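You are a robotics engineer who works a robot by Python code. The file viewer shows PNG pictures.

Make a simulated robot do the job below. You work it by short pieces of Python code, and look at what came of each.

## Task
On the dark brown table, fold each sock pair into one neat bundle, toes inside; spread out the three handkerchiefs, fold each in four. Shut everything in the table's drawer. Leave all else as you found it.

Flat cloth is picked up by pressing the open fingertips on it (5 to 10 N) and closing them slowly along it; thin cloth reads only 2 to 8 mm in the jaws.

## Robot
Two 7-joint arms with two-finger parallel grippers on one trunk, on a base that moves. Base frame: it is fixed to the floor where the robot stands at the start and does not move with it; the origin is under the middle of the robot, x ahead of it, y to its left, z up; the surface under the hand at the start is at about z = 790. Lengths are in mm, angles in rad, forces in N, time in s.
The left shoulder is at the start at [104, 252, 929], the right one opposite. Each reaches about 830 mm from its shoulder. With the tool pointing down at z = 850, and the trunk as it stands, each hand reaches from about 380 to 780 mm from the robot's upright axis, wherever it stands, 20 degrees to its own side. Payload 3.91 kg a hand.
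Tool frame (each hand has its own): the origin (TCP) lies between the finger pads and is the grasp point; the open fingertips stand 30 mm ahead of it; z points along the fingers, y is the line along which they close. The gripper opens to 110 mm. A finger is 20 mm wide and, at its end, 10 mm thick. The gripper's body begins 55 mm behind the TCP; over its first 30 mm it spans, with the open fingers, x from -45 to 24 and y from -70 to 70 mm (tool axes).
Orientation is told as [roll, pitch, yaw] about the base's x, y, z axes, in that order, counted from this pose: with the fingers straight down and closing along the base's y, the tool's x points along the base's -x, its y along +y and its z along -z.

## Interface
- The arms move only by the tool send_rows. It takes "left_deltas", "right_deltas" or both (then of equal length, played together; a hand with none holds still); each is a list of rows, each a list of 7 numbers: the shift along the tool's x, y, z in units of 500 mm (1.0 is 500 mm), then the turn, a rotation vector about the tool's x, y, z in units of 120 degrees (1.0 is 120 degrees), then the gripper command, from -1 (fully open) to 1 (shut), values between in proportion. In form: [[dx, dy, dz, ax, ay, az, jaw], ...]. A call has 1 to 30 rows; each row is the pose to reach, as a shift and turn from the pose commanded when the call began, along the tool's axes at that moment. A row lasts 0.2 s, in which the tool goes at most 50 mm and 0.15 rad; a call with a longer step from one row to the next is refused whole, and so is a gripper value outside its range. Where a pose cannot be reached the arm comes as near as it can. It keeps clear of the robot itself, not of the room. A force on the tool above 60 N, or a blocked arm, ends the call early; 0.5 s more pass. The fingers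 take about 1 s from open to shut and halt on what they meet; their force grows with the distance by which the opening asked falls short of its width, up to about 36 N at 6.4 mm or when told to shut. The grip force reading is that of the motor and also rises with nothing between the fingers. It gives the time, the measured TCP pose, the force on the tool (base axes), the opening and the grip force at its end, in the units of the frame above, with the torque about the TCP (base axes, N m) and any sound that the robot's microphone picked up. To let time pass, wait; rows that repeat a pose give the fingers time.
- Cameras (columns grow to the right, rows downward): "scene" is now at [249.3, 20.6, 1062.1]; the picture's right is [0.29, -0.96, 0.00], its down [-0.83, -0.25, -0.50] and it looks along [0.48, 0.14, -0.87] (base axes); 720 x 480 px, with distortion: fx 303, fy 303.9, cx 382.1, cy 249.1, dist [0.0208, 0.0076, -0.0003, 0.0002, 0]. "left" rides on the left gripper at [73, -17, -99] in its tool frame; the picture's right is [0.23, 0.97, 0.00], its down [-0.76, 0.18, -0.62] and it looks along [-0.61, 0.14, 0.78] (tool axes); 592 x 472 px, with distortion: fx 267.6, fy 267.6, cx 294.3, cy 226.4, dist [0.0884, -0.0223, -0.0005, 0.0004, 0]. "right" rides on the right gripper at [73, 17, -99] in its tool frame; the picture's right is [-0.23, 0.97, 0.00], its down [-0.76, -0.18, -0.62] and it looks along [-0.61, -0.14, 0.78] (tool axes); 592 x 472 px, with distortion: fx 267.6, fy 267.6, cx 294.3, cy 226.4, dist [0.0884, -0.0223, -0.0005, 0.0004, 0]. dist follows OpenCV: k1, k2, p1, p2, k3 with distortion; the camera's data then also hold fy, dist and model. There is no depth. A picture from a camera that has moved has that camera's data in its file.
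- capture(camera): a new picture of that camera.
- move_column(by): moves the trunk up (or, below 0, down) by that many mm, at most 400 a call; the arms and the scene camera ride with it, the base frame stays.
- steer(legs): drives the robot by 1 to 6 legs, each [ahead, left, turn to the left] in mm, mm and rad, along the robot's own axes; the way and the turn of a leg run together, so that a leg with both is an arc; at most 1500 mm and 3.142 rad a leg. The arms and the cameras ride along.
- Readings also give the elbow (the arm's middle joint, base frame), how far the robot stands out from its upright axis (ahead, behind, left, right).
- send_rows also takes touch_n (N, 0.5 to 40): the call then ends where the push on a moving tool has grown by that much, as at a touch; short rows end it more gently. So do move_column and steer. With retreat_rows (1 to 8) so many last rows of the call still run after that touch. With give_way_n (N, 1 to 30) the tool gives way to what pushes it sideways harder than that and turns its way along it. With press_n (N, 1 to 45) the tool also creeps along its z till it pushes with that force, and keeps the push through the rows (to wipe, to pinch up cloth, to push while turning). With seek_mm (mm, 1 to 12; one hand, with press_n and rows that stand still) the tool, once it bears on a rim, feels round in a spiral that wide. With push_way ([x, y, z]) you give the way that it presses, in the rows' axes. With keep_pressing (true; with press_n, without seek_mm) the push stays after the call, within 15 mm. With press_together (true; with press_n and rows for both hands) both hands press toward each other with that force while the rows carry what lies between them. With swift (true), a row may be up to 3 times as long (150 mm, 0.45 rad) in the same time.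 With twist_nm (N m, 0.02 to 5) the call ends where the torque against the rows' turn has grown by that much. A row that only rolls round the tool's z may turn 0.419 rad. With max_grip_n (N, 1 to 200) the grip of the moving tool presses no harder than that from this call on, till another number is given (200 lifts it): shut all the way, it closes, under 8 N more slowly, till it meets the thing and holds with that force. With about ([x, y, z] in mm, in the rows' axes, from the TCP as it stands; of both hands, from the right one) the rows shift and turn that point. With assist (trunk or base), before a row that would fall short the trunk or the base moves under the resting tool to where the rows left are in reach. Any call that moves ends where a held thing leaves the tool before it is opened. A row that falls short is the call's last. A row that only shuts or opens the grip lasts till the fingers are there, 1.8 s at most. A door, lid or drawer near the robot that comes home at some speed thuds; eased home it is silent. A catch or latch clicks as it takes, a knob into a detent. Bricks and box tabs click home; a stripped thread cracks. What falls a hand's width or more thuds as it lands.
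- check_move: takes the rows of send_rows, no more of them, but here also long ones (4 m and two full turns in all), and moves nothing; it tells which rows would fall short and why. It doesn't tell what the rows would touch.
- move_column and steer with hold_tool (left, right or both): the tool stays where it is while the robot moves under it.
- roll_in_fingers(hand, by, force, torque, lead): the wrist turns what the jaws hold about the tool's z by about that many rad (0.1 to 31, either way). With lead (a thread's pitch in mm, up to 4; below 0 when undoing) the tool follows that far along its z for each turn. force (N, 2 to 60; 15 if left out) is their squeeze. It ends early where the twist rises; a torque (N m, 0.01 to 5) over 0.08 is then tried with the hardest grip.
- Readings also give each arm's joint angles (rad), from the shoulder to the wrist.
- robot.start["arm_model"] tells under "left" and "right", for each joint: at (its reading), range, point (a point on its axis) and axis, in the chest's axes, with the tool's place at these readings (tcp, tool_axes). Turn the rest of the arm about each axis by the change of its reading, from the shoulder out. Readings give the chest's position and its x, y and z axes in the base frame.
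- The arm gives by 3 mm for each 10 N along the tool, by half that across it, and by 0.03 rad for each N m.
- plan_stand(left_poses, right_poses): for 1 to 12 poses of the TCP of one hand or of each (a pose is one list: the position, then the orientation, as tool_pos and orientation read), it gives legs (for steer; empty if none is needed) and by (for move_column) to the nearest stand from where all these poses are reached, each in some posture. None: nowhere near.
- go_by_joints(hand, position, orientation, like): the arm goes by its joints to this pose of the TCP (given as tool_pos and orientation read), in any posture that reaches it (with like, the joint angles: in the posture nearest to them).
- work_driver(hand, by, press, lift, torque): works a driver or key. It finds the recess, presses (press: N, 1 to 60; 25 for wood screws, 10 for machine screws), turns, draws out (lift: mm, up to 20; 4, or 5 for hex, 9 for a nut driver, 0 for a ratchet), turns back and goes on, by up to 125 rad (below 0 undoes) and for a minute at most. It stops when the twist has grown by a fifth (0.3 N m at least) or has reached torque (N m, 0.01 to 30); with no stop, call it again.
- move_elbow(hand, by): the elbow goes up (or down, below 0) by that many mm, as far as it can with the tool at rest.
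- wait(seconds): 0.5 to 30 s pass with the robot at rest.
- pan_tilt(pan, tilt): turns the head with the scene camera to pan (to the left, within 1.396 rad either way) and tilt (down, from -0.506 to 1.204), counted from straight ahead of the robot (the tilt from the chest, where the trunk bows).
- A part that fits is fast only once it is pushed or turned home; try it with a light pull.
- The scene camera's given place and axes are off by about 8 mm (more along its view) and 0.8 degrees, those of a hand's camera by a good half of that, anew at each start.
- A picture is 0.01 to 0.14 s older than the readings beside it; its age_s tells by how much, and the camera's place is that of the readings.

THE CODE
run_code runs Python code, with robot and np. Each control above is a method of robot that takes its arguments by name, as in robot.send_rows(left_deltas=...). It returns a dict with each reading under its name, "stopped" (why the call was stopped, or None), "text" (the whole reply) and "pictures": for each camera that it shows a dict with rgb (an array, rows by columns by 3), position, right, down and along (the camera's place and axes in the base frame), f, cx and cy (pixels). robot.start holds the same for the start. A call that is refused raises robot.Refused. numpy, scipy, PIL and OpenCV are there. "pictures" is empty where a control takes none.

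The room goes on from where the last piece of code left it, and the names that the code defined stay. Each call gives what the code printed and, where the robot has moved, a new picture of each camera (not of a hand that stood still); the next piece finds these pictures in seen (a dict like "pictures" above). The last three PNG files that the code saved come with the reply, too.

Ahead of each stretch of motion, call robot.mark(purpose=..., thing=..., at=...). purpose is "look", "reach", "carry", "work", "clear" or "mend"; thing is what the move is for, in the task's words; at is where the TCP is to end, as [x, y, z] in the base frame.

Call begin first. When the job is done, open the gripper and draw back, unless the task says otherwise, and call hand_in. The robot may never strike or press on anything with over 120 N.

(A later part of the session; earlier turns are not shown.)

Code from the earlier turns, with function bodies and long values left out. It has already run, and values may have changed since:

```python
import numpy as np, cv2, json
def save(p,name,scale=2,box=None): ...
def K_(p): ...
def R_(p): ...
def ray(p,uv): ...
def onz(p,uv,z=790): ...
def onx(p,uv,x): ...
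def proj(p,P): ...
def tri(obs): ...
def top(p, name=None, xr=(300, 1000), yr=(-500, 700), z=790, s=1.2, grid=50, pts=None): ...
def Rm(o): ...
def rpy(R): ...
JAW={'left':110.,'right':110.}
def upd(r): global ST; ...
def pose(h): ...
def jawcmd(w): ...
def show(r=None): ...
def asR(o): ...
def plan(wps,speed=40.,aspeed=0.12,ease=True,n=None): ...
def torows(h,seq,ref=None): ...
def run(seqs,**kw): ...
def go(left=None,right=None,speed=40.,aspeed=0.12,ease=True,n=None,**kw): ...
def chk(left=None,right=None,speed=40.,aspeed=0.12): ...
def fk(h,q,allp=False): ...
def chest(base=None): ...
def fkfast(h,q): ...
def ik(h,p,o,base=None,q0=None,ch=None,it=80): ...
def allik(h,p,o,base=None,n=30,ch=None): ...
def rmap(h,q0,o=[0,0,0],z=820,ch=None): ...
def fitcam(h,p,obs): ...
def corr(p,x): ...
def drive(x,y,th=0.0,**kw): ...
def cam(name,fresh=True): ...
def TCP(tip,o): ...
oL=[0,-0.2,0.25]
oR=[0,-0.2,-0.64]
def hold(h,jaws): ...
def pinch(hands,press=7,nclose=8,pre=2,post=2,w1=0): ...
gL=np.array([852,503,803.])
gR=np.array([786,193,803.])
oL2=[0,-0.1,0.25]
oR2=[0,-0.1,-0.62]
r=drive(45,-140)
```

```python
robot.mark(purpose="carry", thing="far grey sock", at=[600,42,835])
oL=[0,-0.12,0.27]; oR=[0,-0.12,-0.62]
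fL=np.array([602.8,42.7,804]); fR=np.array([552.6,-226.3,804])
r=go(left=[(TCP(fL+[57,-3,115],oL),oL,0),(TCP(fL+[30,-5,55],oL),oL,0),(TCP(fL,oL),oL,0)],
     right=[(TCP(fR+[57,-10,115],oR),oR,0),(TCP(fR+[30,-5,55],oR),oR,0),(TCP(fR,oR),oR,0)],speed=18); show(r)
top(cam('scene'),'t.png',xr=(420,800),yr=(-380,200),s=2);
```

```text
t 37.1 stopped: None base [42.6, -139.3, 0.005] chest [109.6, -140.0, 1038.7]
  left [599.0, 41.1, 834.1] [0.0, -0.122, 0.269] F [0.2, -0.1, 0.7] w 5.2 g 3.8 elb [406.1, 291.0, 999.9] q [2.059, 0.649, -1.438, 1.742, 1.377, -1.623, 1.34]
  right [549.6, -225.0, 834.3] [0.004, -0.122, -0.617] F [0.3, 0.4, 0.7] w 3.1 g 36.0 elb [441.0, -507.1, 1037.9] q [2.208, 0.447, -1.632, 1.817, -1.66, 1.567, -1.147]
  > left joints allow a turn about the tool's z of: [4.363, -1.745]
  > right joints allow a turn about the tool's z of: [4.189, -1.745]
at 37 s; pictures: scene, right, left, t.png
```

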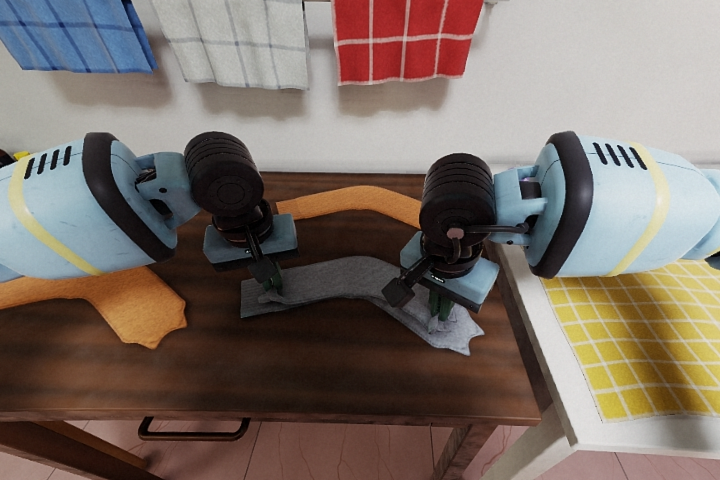

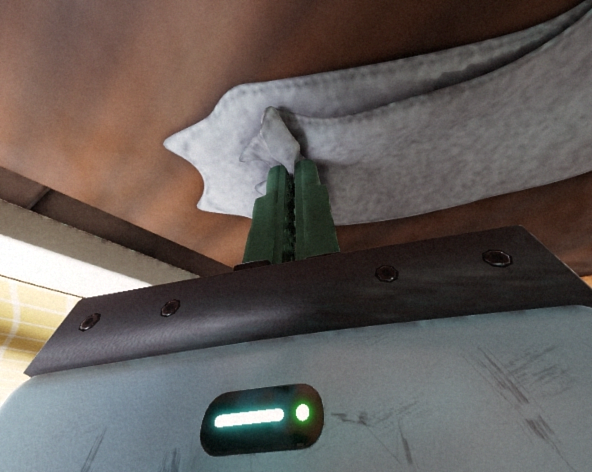

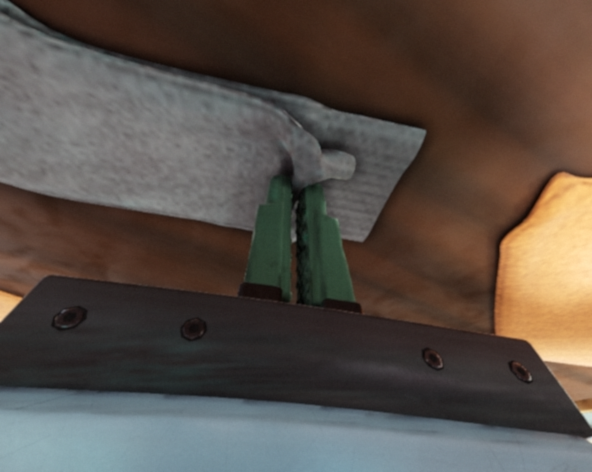

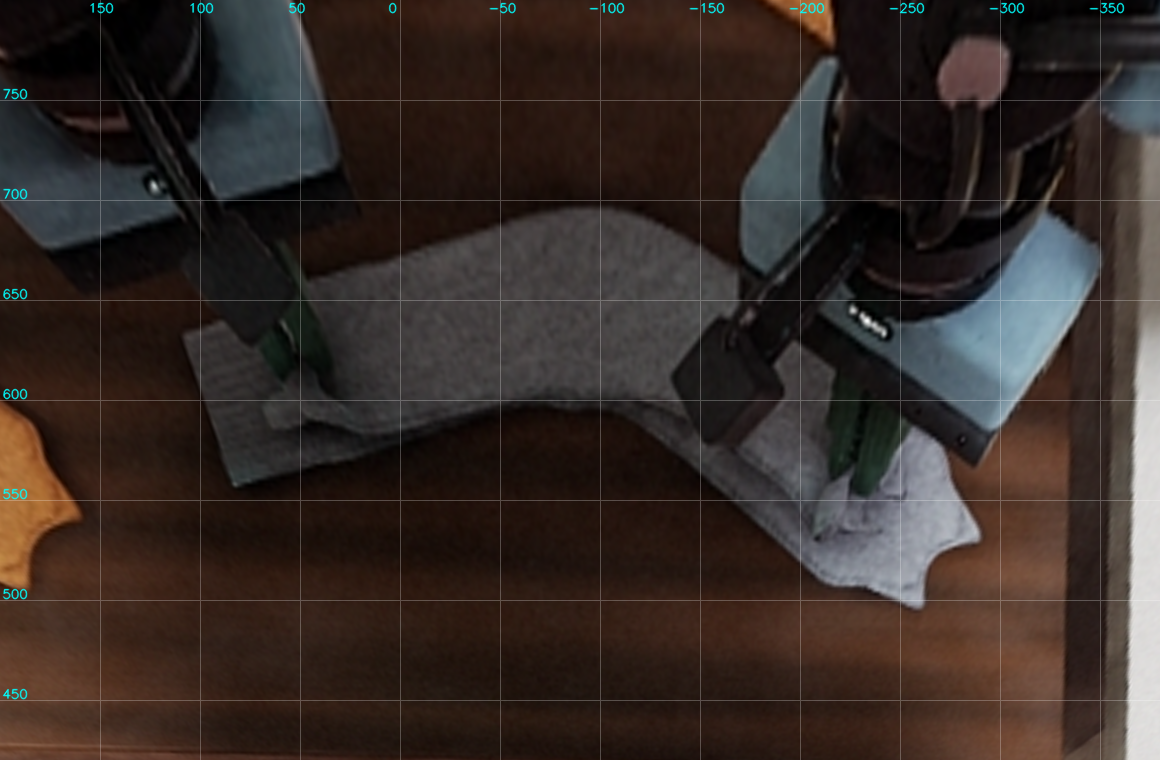

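```python
robot.mark(purpose="clear", thing="grey sock pair", at=[594,60,850])
aL=np.array([-0.267,0.964,0]); aR=np.array([-0.58,-0.81,0]); up=np.array([0,0,1.])
nR=np.array([-0.81,0.58,0])
s={'left':[],'right':[]}
for k in range(1,7):
    f=k/6
    s['left'].append((TCP(fL+aL*20*f-up*2,oL),Rm(oL),5+45*f)); s['right'].append((TCP(fR+aR*20*f+nR*5*min(1,2*f)-up*2,oR),Rm(oR),5+45*f))
for dz in (0,8,18):
    s['left'].append((TCP(fL+aL*20+up*(dz-2),oL),Rm(oL),50)); s['right'].append((TCP(fR+aR*20+nR*5+up*(dz-2),oR),Rm(oR),50))
r=run(s); show(r)
top(cam('left'),'tl.png',xr=(530,690),yr=(-40,140),s=4,grid=20,z=797);
top(cam('right'),'tr.png',xr=(470,630),yr=(-320,-140),s=4,grid=20,z=797);
```

```text
t 39.6 stopped: None base [42.6, -139.3, 0.005] chest [109.7, -139.9, 1039.3]
  left [594.3, 61.1, 849.4] [0.0, -0.122, 0.271] F [0.1, -0.2, -0.3] w 50.2 g 0.1 elb [395.9, 305.8, 1006.2] q [2.072, 0.703, -1.412, 1.775, 1.4, -1.649, 1.318]
  right [533.6, -237.7, 849.7] [-0.002, -0.115, -0.627] F [0.5, 0.4, 0.2] w 50.2 g 0.0 elb [434.0, -522.2, 1049.1] q [2.241, 0.494, -1.625, 1.892, -1.618, 1.585, -1.114]
  > left joints allow a turn about the tool's z of: [4.189, -1.745]
  > right joints allow a turn about the tool's z of: [4.014, -1.745]
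at 40 s; pictures: scene, right, left, tl.png, tr.png
```

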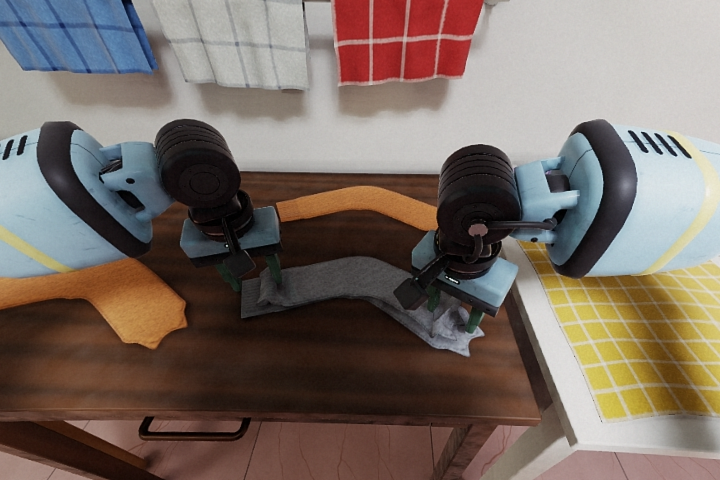

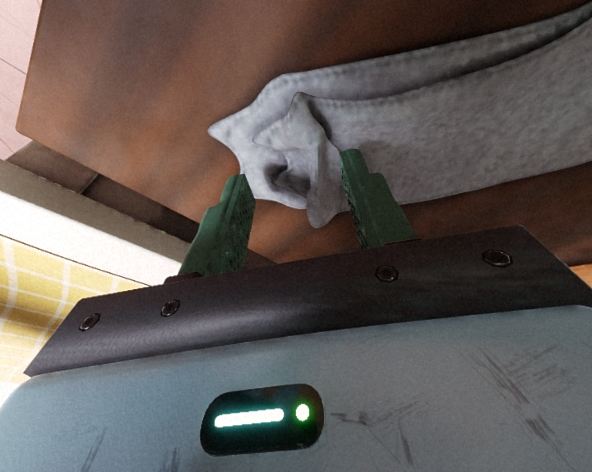

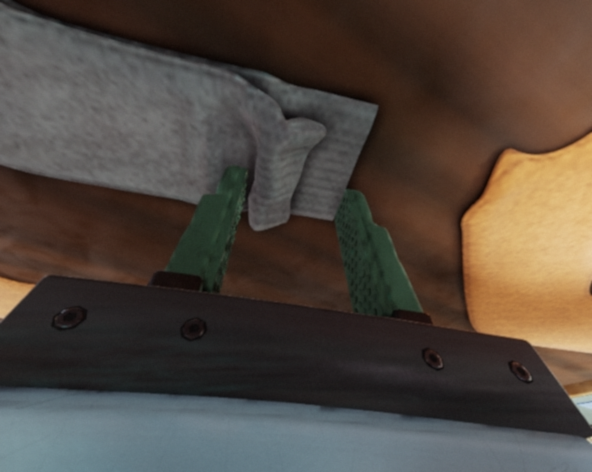

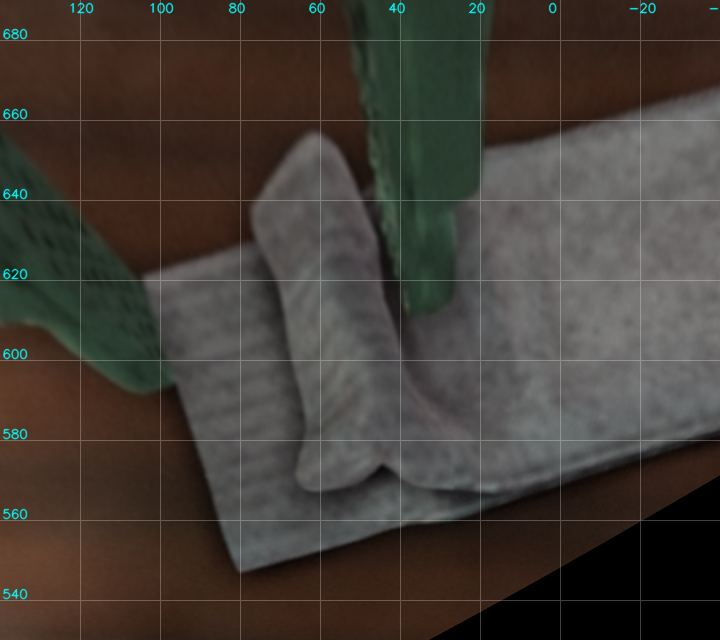

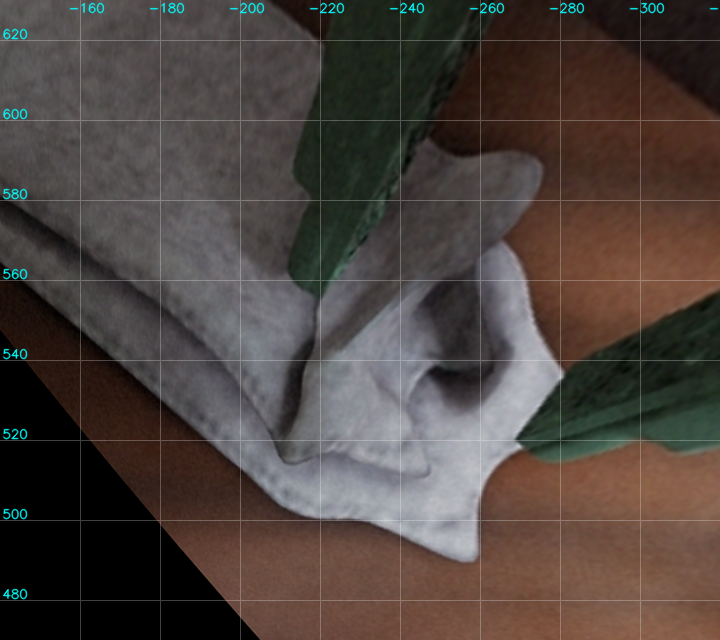

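```python
def pinch2(spec,press=7,nclose=5,pre=1,post=3):
    """spec: {hand: shift vector in base frame during the closing}"""
    a={}
    for h,sh in spec.items():
        p,R=pose(h); sh=np.array(sh,float); w=JAW[h]
        seq=[(p,R,w)]*pre+[(p+sh*k/nclose,R,w*(1-k/nclose)) for k in range(1,nclose+1)]+[(p+sh,R,0)]*post
        a[h+'_deltas']=torows(h,seq); pw=R.T@np.array([0,0,-1.])
    r=upd(robot.send_rows(**a,press_n=press,push_way=list(map(float,pw))))
    for h in spec: JAW[h]=0
    return r
oR=[0,0,-0.62]
gR=np.array([538,-238,804.])
robot.mark(purpose="reach", thing="toes of the grey sock pair", at=TCP(gR,oR).tolist())
r=go(left=[([594,75,880],oL,50),([580,200,910],[0,0,0.27],50)],right=[(TCP(gR+[0,0,12],oR),oR,52),(TCP(gR,oR),oR,52)],speed=35); show(r)
robot.mark(purpose="work", thing="toes of the grey sock pair", at=TCP(gR-aR*22-[0,0,6],oR).tolist())
r=pinch2({'right':-aR*22},press=8); show(r)
```

```text
t 41.3 stopped: None base [42.6, -139.4, 0.005] chest [109.7, -139.9, 1039.0]
  left [579.2, 200.5, 910.6] [-0.002, 0.002, 0.269] F [0.2, 0.0, 0.1] w 50.2 g 0.0 elb [332.0, 374.1, 1034.2] q [2.166, 0.983, -1.351, 1.695, 1.599, -1.787, 0.981]
  right [538.1, -237.7, 834.0] [-0.002, -0.004, -0.618] F [0.0, -0.2, 0.1] w 53.1 g 0.0 elb [433.0, -526.9, 1032.0] q [2.187, 0.513, -1.606, 1.829, -1.564, 1.545, -1.203]
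  > left joints allow a turn about the tool's z of: [3.84, -1.92]
  > right joints allow a turn about the tool's z of: [4.189, -1.745]
t 43.2 stopped: None base [42.6, -139.4, 0.005] chest [109.2, -140.0, 1038.9]
  left [578.9, 200.1, 910.8] [0.0, 0.0, 0.271] F [0.1, -0.2, 0.2] w 50.2 g 0.1 elb [332.9, 373.0, 1034.1] q [2.166, 0.981, -1.353, 1.695, 1.597, -1.787, 0.983]
  right [550.8, -220.1, 825.6] [0.0, -0.005, -0.618] F [-1.5, -2.2, 8.5] w 4.0 g 14.4 elb [441.0, -508.0, 1027.1] q [2.171, 0.449, -1.609, 1.747, -1.58, 1.536, -1.22]
  > right joints allow a turn about the tool's z of: [4.189, -1.745]
at 43 s; pictures: scene, right, left
```

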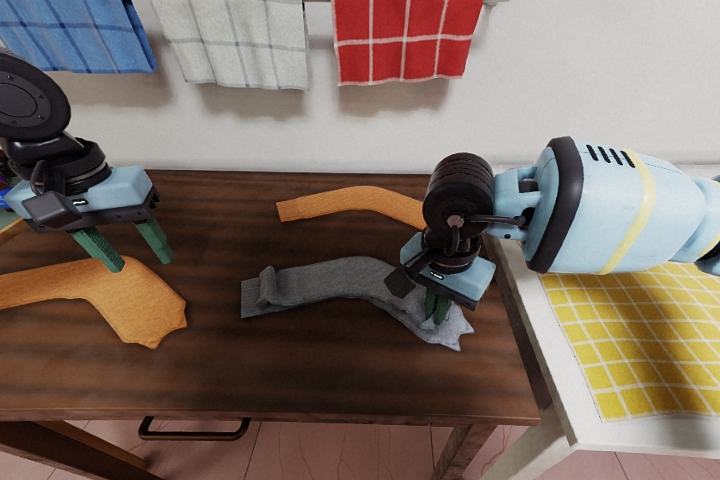

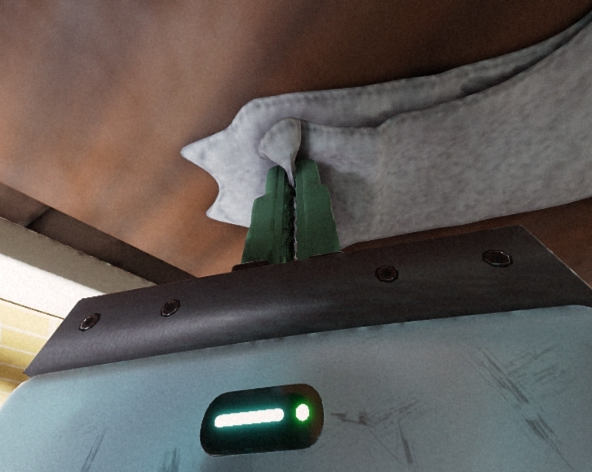

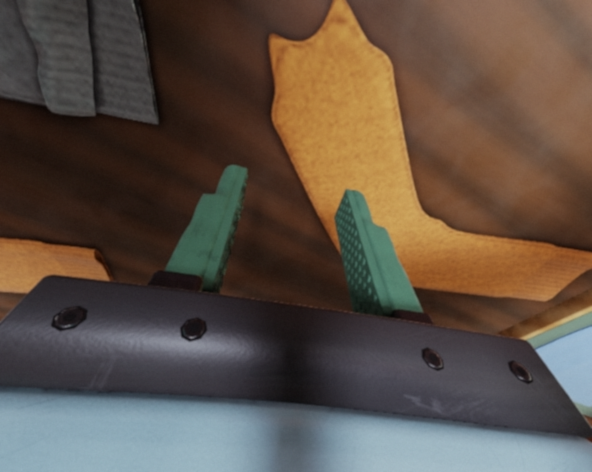

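```python
top(cam('right'),'tr0.png',xr=(470,630),yr=(-320,-140),s=4,grid=20,z=795);
robot.mark(purpose="mend", thing="toes of the grey sock pair", at=[540,-236,828])
inner=np.array([552.0,-218.4,0])
oR=[0.14,0,-0.62]
def tipc(inner,ax_out,w,z): 
    c=inner+ax_out*w/2; c[2]=z; return c
r=go(right=[(TCP(tipc(inner,aR,10,803),[0,0,-0.62]),[0,0,-0.62],12),(TCP(tipc(inner,aR,44,808),oR),oR,44),(TCP(tipc(inner,aR,44,803),oR),oR,44)],n=7); show(r)
top(cam('right'),'tr.png',xr=(470,630),yr=(-320,-140),s=4,grid=20,z=795);
```

```text
t 44.9 stopped: None base [42.6, -139.3, 0.005] chest [109.5, -140.0, 1038.8]
  left [579.4, 200.2, 910.6] [0.0, 0.0, 0.271] F [0.2, -0.2, 0.1] w 50.2 g 0.0 elb [332.9, 373.0, 1034.1] q [2.166, 0.981, -1.351, 1.695, 1.597, -1.787, 0.983]
  right [537.5, -239.2, 829.3] [0.14, 0.0, -0.618] F [0.0, 0.4, 0.2] w 43.7 g 0.2 elb [420.9, -551.9, 1021.0] q [2.147, 0.595, -1.576, 1.923, -1.646, 1.433, -1.187]
  > right joints allow a turn about the tool's z of: [4.189, -1.745]
at 45 s; pictures: scene, right, tr0.png, tr.png
```

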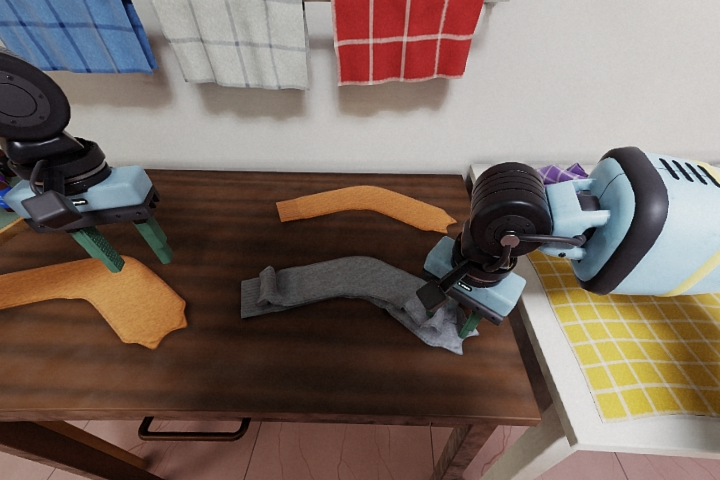

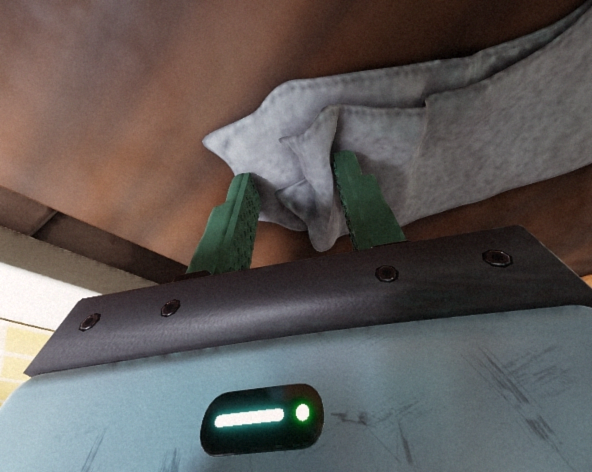

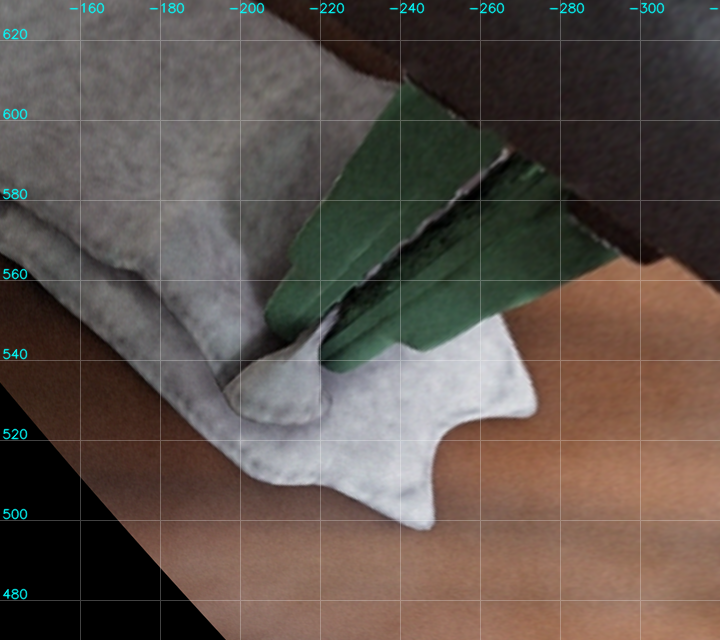

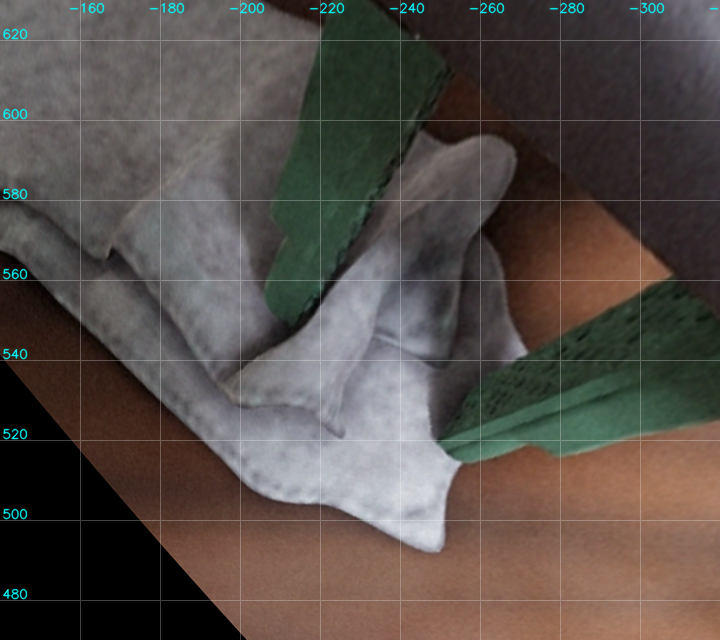

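```python
robot.mark(purpose="work", thing="toes of the grey sock pair", at=[549,-223,824])
r=pinch2({'right':-aR*20-up*3.0},press=8,nclose=6); show(r)
top(cam('right'),'tr.png',xr=(470,630),yr=(-320,-140),s=4,grid=20,z=795);
```

```text
t 47.2 stopped: None base [42.6, -139.3, 0.005] chest [108.8, -140.0, 1038.8]
  left [578.9, 200.2, 910.9] [0.0, 0.0, 0.271] F [0.1, 0.0, 0.1] w 50.2 g 0.0 elb [332.9, 373.0, 1034.1] q [2.166, 0.981, -1.351, 1.695, 1.597, -1.787, 0.983]
  right [548.3, -223.0, 825.0] [0.136, -0.004, -0.618] F [-1.2, -1.4, 9.4] w 6.9 g 8.5 elb [430.0, -534.0, 1018.3] q [2.138, 0.536, -1.578, 1.854, -1.655, 1.431, -1.196]
  > right joints allow a turn about the tool's z of: [4.189, -1.745]
at 47 s; pictures: scene, right, tr.png
```

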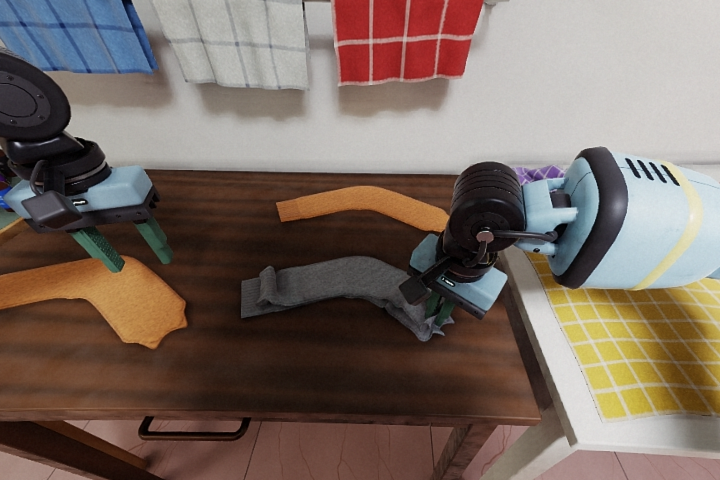

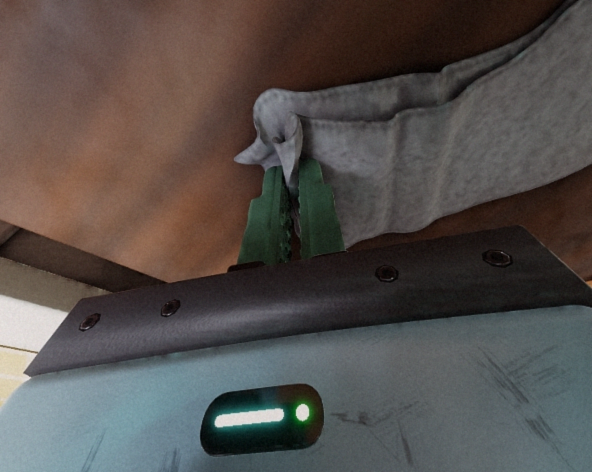

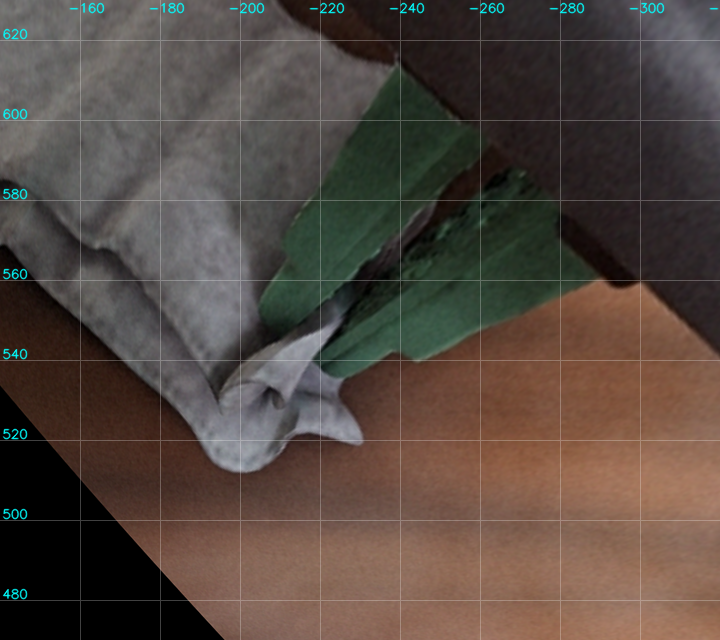

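```python
def foldpath(p0,p1,o0,o1,h,n=6,lean0=0.25):
    p0=np.array(p0,float);p1=np.array(p1,float);o0=np.array(o0,float);o1=np.array(o1,float); w=[]
    for k in range(1,n+1):
        t=k/n; s=(1-np.cos(np.pi*t))/2*0.7+0.3*t
        p=p0+(p1-p0)*s+up*h*np.sin(np.pi*t); o=o0+(o1-o0)*t
        w.append((TCP(p,o),o,0))
    return w
def tip(h): p,R=pose(h); return p+30*R[:,2]
w=foldpath(tip('right'),[628,-84,815],[0.136,0,-0.62],[-0.6,0,-0.33],55)
chk(right=w)
for b in ([42,-139],[90,-100],[120,-70]):
    q=None; out=[]
    for p,o,_ in w:
        q,e,pts=ik('right',p,o,b,q); out.append(round(e))
    print(b,out,q,pts[3],pts[5])
```

```text
8 rows: right hand would fall short: row 6, 7, 8 (row 6: the arm would meet the robot's body; short by 36.0 mm and 0.14 rad; no clear posture reaches the last pose from here; it does with the base 71.0 mm ahead and 71.0 to the left; it does with the tool turned by [0.244, -0.419, 0.209] rad about the base axes; with assist the robot looks for a place from which the rows are in reach)
[42, -139] [0, 0, 0, 0, 24, 55] [ 2.18 -0.36 -1.72  0.6  -1.63  1.97 -1.9 ] [ 425.63 -246.48 1026.3 ] [ 626.54  -13.12 1005.76]
[90, -100] [0, 0, 0, 0, 0, 5] [ 2.25 -0.36 -1.93  0.67 -1.37  1.97 -1.84] [ 474.04 -208.93 1040.91] [665.03  29.56 997.46]
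[120, -70] [0, 0, 0, 0, 0, 0] [ 2.27 -0.18 -1.85  1.03 -1.37  1.97 -1.64] [ 524.01 -233.85 1051.22] [668.21  33.49 996.67]
at 47 s; pictures: scene
```

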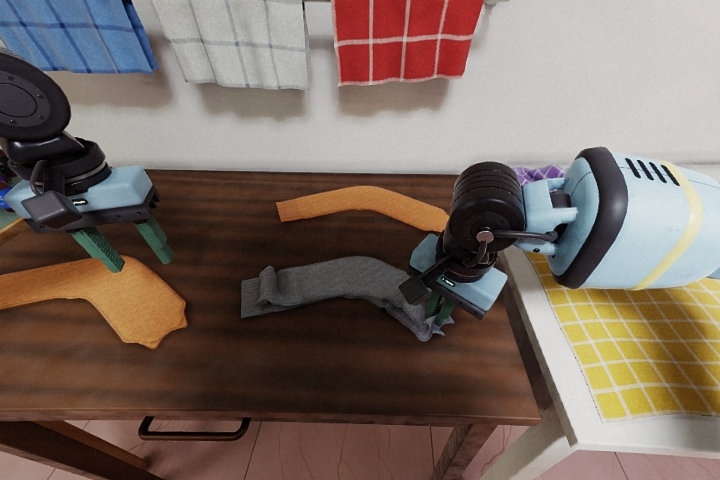

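```python
robot.mark(purpose="work", thing="toes of the grey sock pair", at=w[1][0].tolist())
r=go(right=w[:2],speed=22); show(r)
r=drive(125,-60,hold_tool='right'); show(r)
```

```text
t 48.5 stopped: None base [42.5, -139.4, 0.005] chest [109.3, -140.2, 1039.1]
  left [579.5, 200.0, 910.7] [0.0, 0.0, 0.271] F [-0.3, 0.0, -0.1] w 50.2 g 0.1 elb [332.9, 373.0, 1034.1] q [2.166, 0.981, -1.351, 1.695, 1.597, -1.787, 0.983]
  right [574.8, -180.1, 875.0] [-0.106, 0.005, -0.524] F [-0.3, -0.3, 0.0] w 6.7 g 8.2 elb [457.0, -443.0, 1054.1] q [2.246, 0.25, -1.571, 1.48, -1.471, 1.702, -1.381]
  > right joints allow a turn about the tool's z of: [4.363, -1.571]
t 51.3 stopped: None base [128.4, -60.0, 0.002] chest [193.2, -59.9, 1038.4]
  left [665.3, 277.4, 910.4] [0.0, 0.0, 0.263] F [0.1, 0.1, 0.2] w 50.2 g 0.0 elb [420.0, 452.1, 1032.9] q [2.168, 0.981, -1.351, 1.695, 1.599, -1.789, 0.983]
  right [574.2, -179.0, 874.2] [-0.105, 0.005, -0.529] F [-0.1, 0.0, 0.0] w 6.7 g 8.0 elb [506.9, -461.0, 1053.9] q [2.258, 0.552, -1.564, 1.963, -1.436, 1.686, -1.197]
at 51 s; pictures: scene, right, left
```

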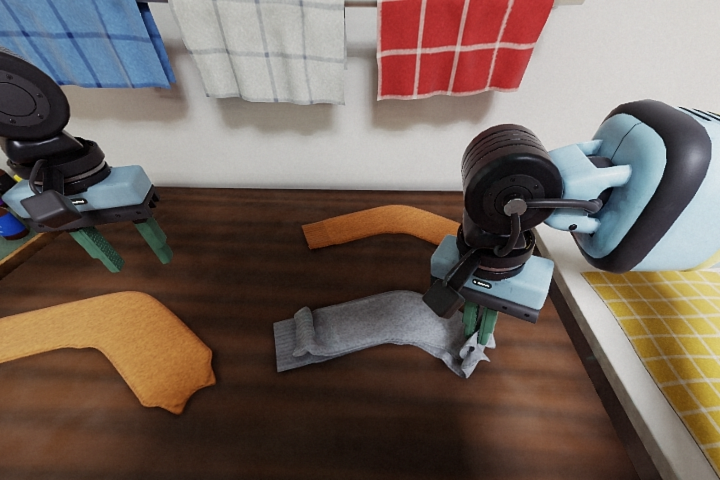

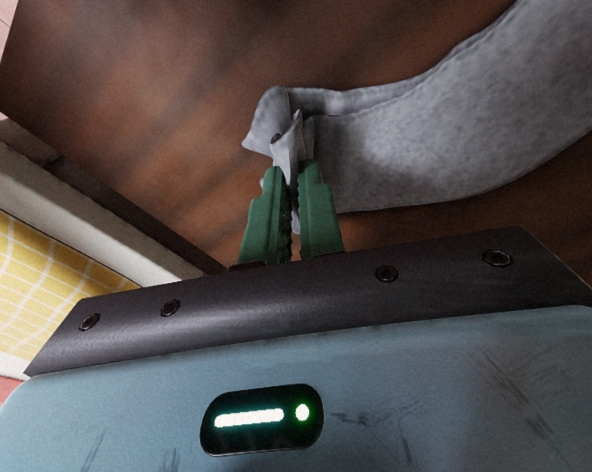

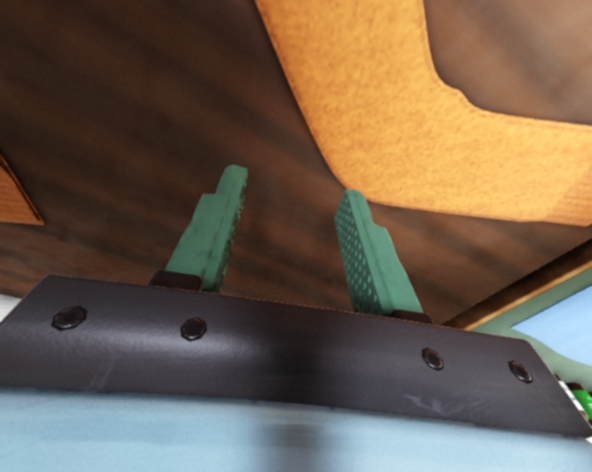

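```python
robot.mark(purpose="work", thing="toes of the grey sock pair", at=w[-1][0].tolist())
chk(right=w[2:])
r=go(right=w[2:],speed=22); show(r)
top(cam('scene'),'t.png',xr=(480,760),yr=(-280,140),s=3,grid=20,z=795);
```

```text
6 rows: every row is in reach
t 53.3 stopped: None base [128.3, -60.1, 0.002] chest [193.0, -60.3, 1038.5]
  left [665.1, 276.9, 910.3] [0.0, 0.0, 0.263] F [0.0, 0.1, 0.1] w 50.2 g 0.0 elb [420.0, 452.1, 1032.9] q [2.168, 0.981, -1.351, 1.695, 1.597, -1.789, 0.983]
  right [633.3, -68.3, 839.6] [-0.595, 0.004, -0.333] F [-0.5, 0.2, 0.1] w 6.5 g 7.9 elb [528.2, -228.3, 1084.0] q [2.386, -0.175, -2.025, 1.115, -1.182, 1.838, -1.641]
  > right joints allow a turn about the tool's z of: [0.349, -1.396]
at 53 s; pictures: scene, right, t.png
```

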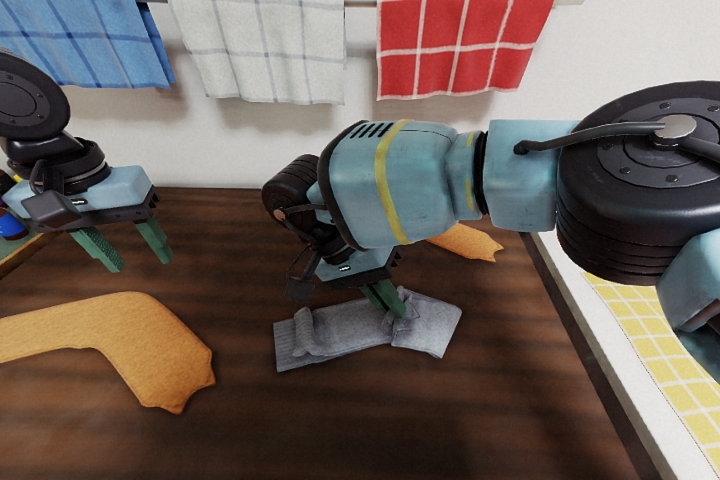

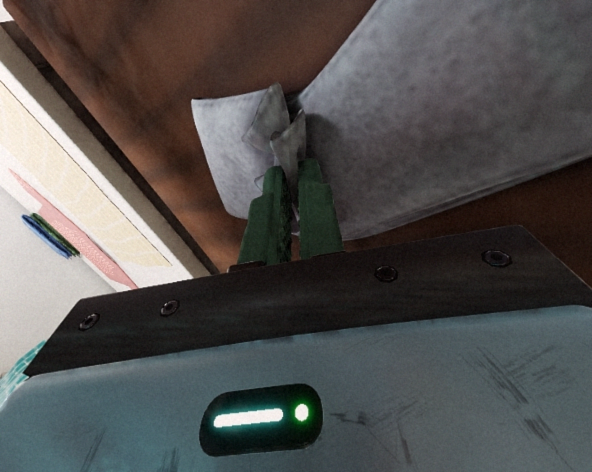

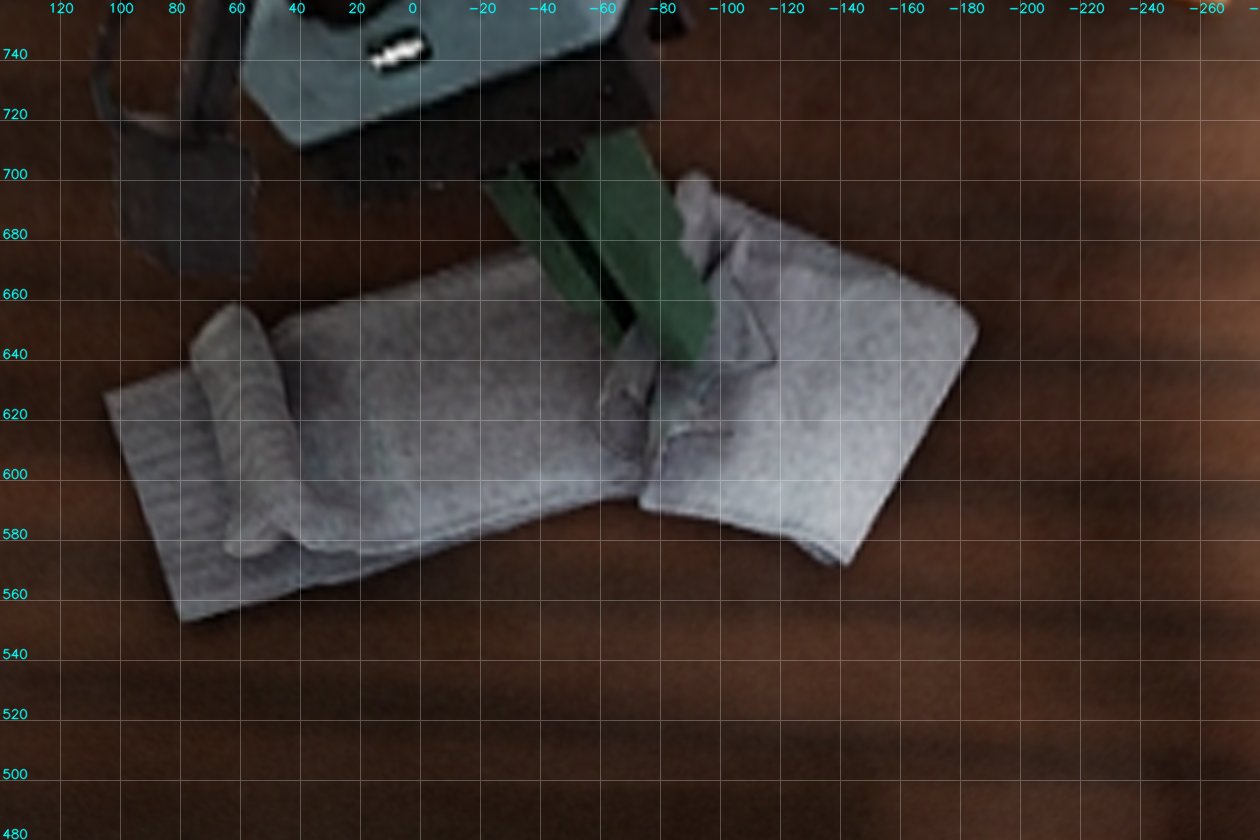

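```python
robot.mark(purpose="clear", thing="toes of the grey sock pair", at=[720,-300,920])
p,R=pose('right')
r=run({'right':[(p+up*2,R,14),(p+up*4,R,24),(p+up*6-R[:,2]*6,R,26),(p+up*10-R[:,2]*22,R,26),(p+up*16-R[:,2]*40,R,26)]})
oL=[-0.14,0,0.28]; aL=np.array([-np.sin(.28),np.cos(.28),0])
innerL=np.array([599.5,36,0])
robot.mark(purpose="reach", thing="cuffs of the grey sock pair", at=TCP(tipc(innerL,aL,48,830),oL).tolist())
r=go(left=[([630,230,895],[-0.07,0,0.28],48),(TCP(tipc(innerL,aL,48,832),oL),oL,48)],
     right=[([660,-150,915],[-0.25,0,-0.4],36),([730,-310,930],[0,-0.1,-0.5],46)],speed=38); show(r)
top(cam('left'),'tl.png',xr=(520,700),yr=(-80,140),s=4,grid=20,z=795);
top(cam('scene'),'t.png',xr=(480,760),yr=(-280,140),s=3,grid=20,z=800);
```

```text
t 57.7 stopped: None base [128.3, -60.1, 0.002] chest [192.9, -60.1, 1038.8]
  left [591.6, 62.4, 861.7] [-0.135, 0.002, 0.283] F [0.1, 0.1, 0.0] w 47.2 g 0.1 elb [487.0, 377.0, 1004.9] q [2.068, 0.675, -1.382, 2.028, 1.55, -1.583, 1.627]
  right [729.7, -311.1, 929.6] [0.005, -0.099, -0.497] F [0.2, 0.2, 0.2] w 45.6 g 0.1 elb [470.9, -495.1, 1124.0] q [2.553, 0.665, -1.89, 1.487, -1.358, 1.489, -1.873]
  > left joints allow a turn about the tool's z of: [4.538, -1.396]
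  > right joints allow a turn about the tool's z of: [5.061, -1.047]
at 58 s; pictures: scene, right, left, tl.png, t.png
```

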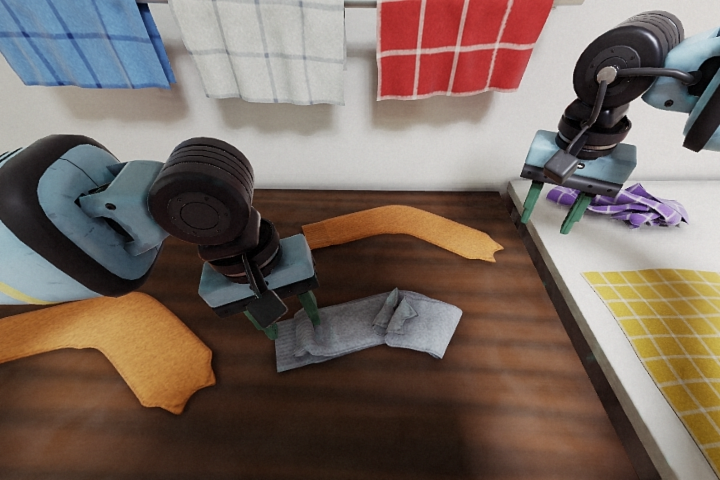

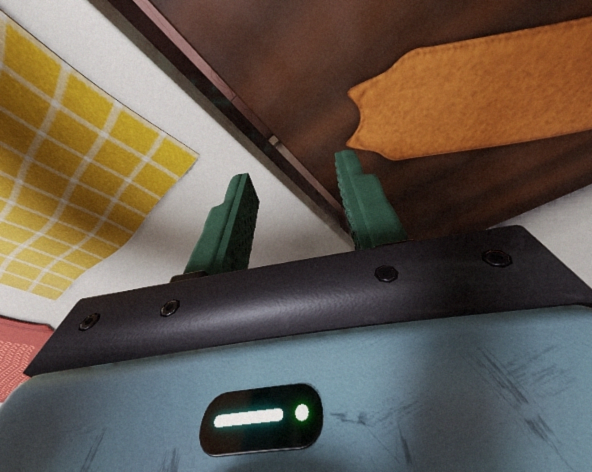

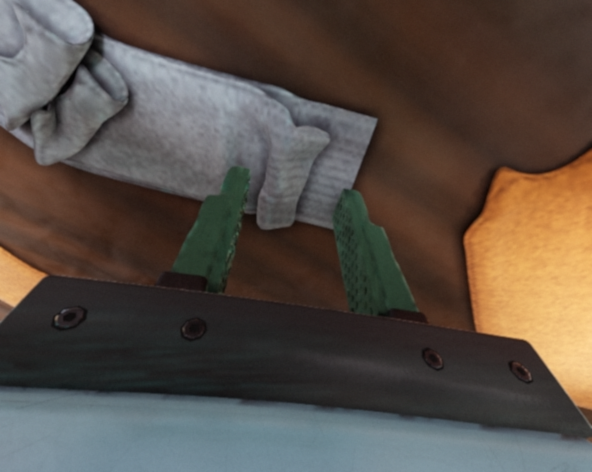

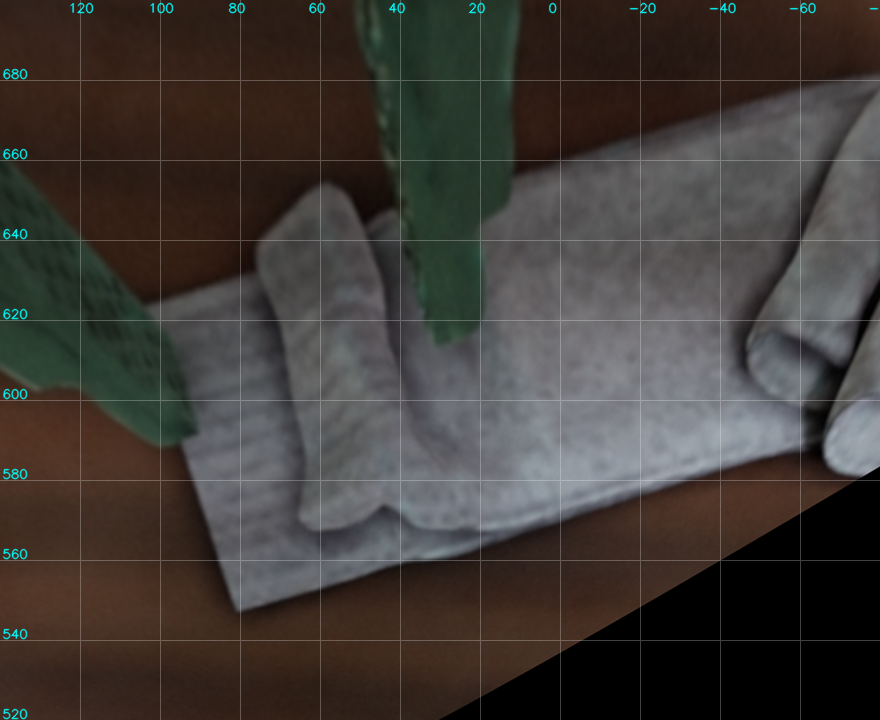

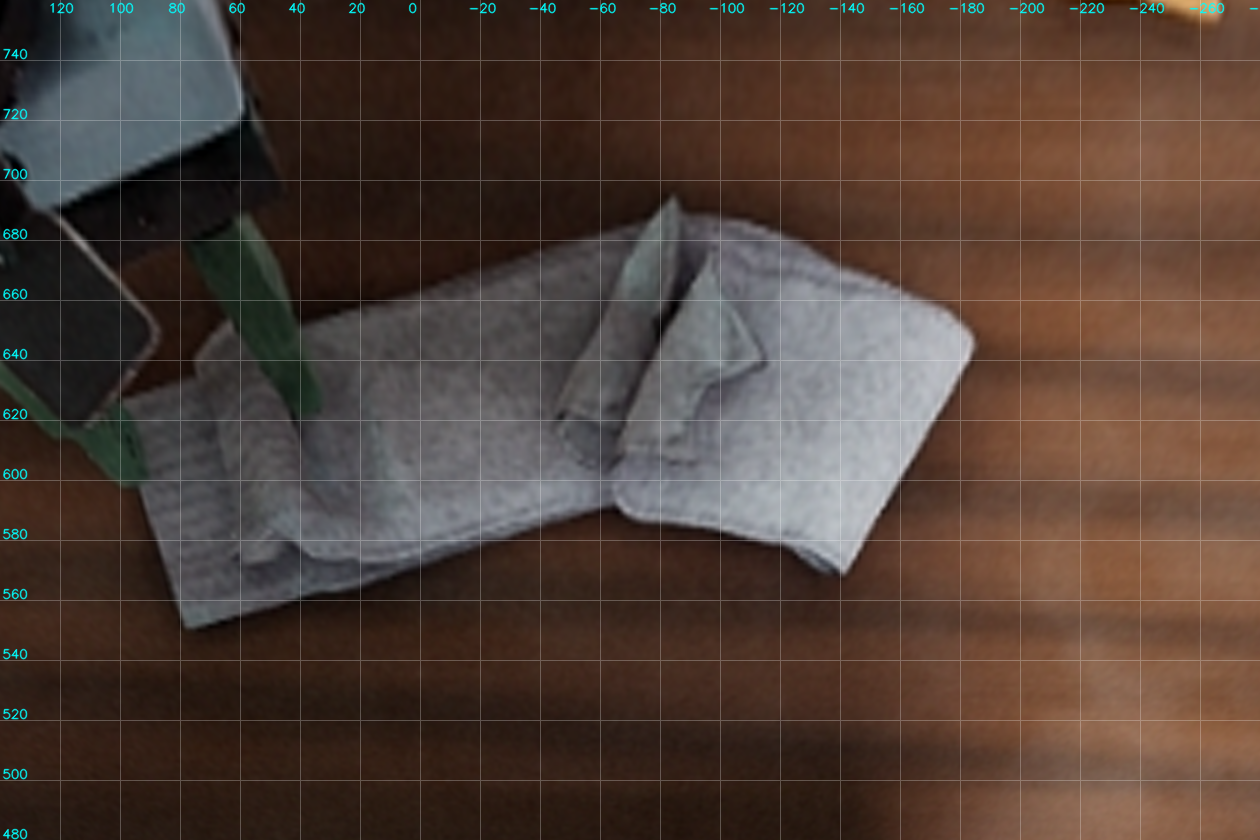

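```python
innerL=np.array([599.5,37,0])
robot.mark(purpose="reach", thing="cuffs of the grey sock pair", at=TCP(tipc(innerL,aL,47,803),oL).tolist())
r=go(left=[(TCP(tipc(innerL,aL,47,803),oL),oL,47)],n=3); show(r)
robot.mark(purpose="work", thing="cuffs of the grey sock pair", at=[597,44,824])
r=pinch2({'left':-aL*20-up*3.0},press=8,nclose=5); show(r)
```

```text
t 58.8 stopped: None base [128.4, -60.1, 0.002] chest [193.0, -60.1, 1038.8]
  left [591.6, 64.3, 832.4] [-0.143, 0.0, 0.278] F [0.1, -0.1, 0.1] w 47.2 g 0.0 elb [483.0, 380.0, 989.0] q [2.012, 0.689, -1.408, 2.035, 1.484, -1.538, 1.611]
  right [729.7, -310.8, 929.7] [0.005, -0.1, -0.499] F [-0.1, 0.2, -0.1] w 45.6 g 0.0 elb [471.9, -495.0, 1123.9] q [2.553, 0.665, -1.89, 1.489, -1.358, 1.489, -1.871]
  > left joints allow a turn about the tool's z of: [4.538, -1.396]
t 60.7 stopped: None base [128.3, -60.1, 0.002] chest [192.4, -60.0, 1038.8]
  left [597.6, 45.1, 824.2] [-0.143, -0.004, 0.276] F [-1.0, 2.6, 8.8] w 4.2 g 36.2 elb [494.1, 363.1, 984.3] q [1.998, 0.627, -1.419, 1.99, 1.456, -1.531, 1.623]
  right [729.7, -310.7, 929.3] [0.005, -0.1, -0.499] F [0.4, 0.2, 0.1] w 45.6 g 0.1 elb [471.9, -495.0, 1123.9] q [2.552, 0.663, -1.892, 1.485, -1.358, 1.489, -1.873]
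  > left joints allow a turn about the tool's z of: [4.538, -1.396]
at 61 s; pictures: scene, left
```

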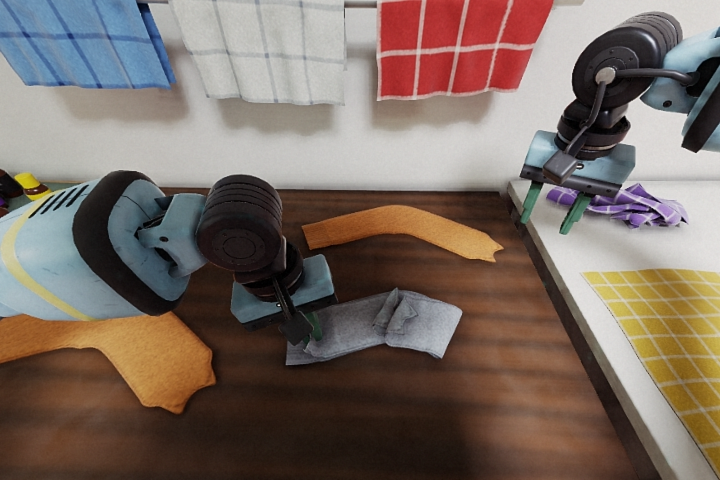

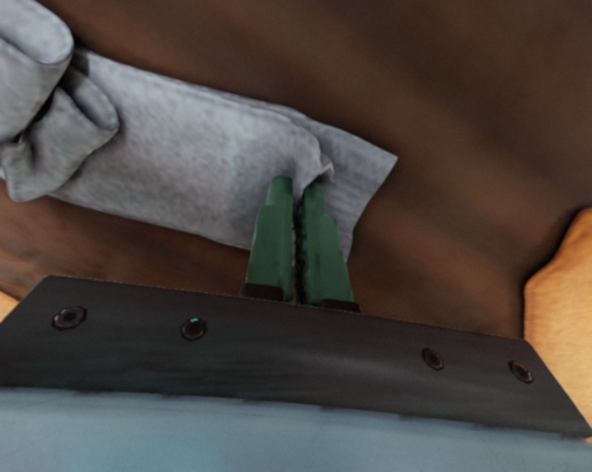

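```python
top(cam('left'),'tl.png',xr=(520,700),yr=(-80,140),s=4,grid=20,z=795);
save(cam('left'),'a.png',4,(220,100,420,280)); save(cam('scene'),'b.png',6,(260,290,400,390))
```

```text
at 61 s; pictures: tl.png, a.png, b.png
```

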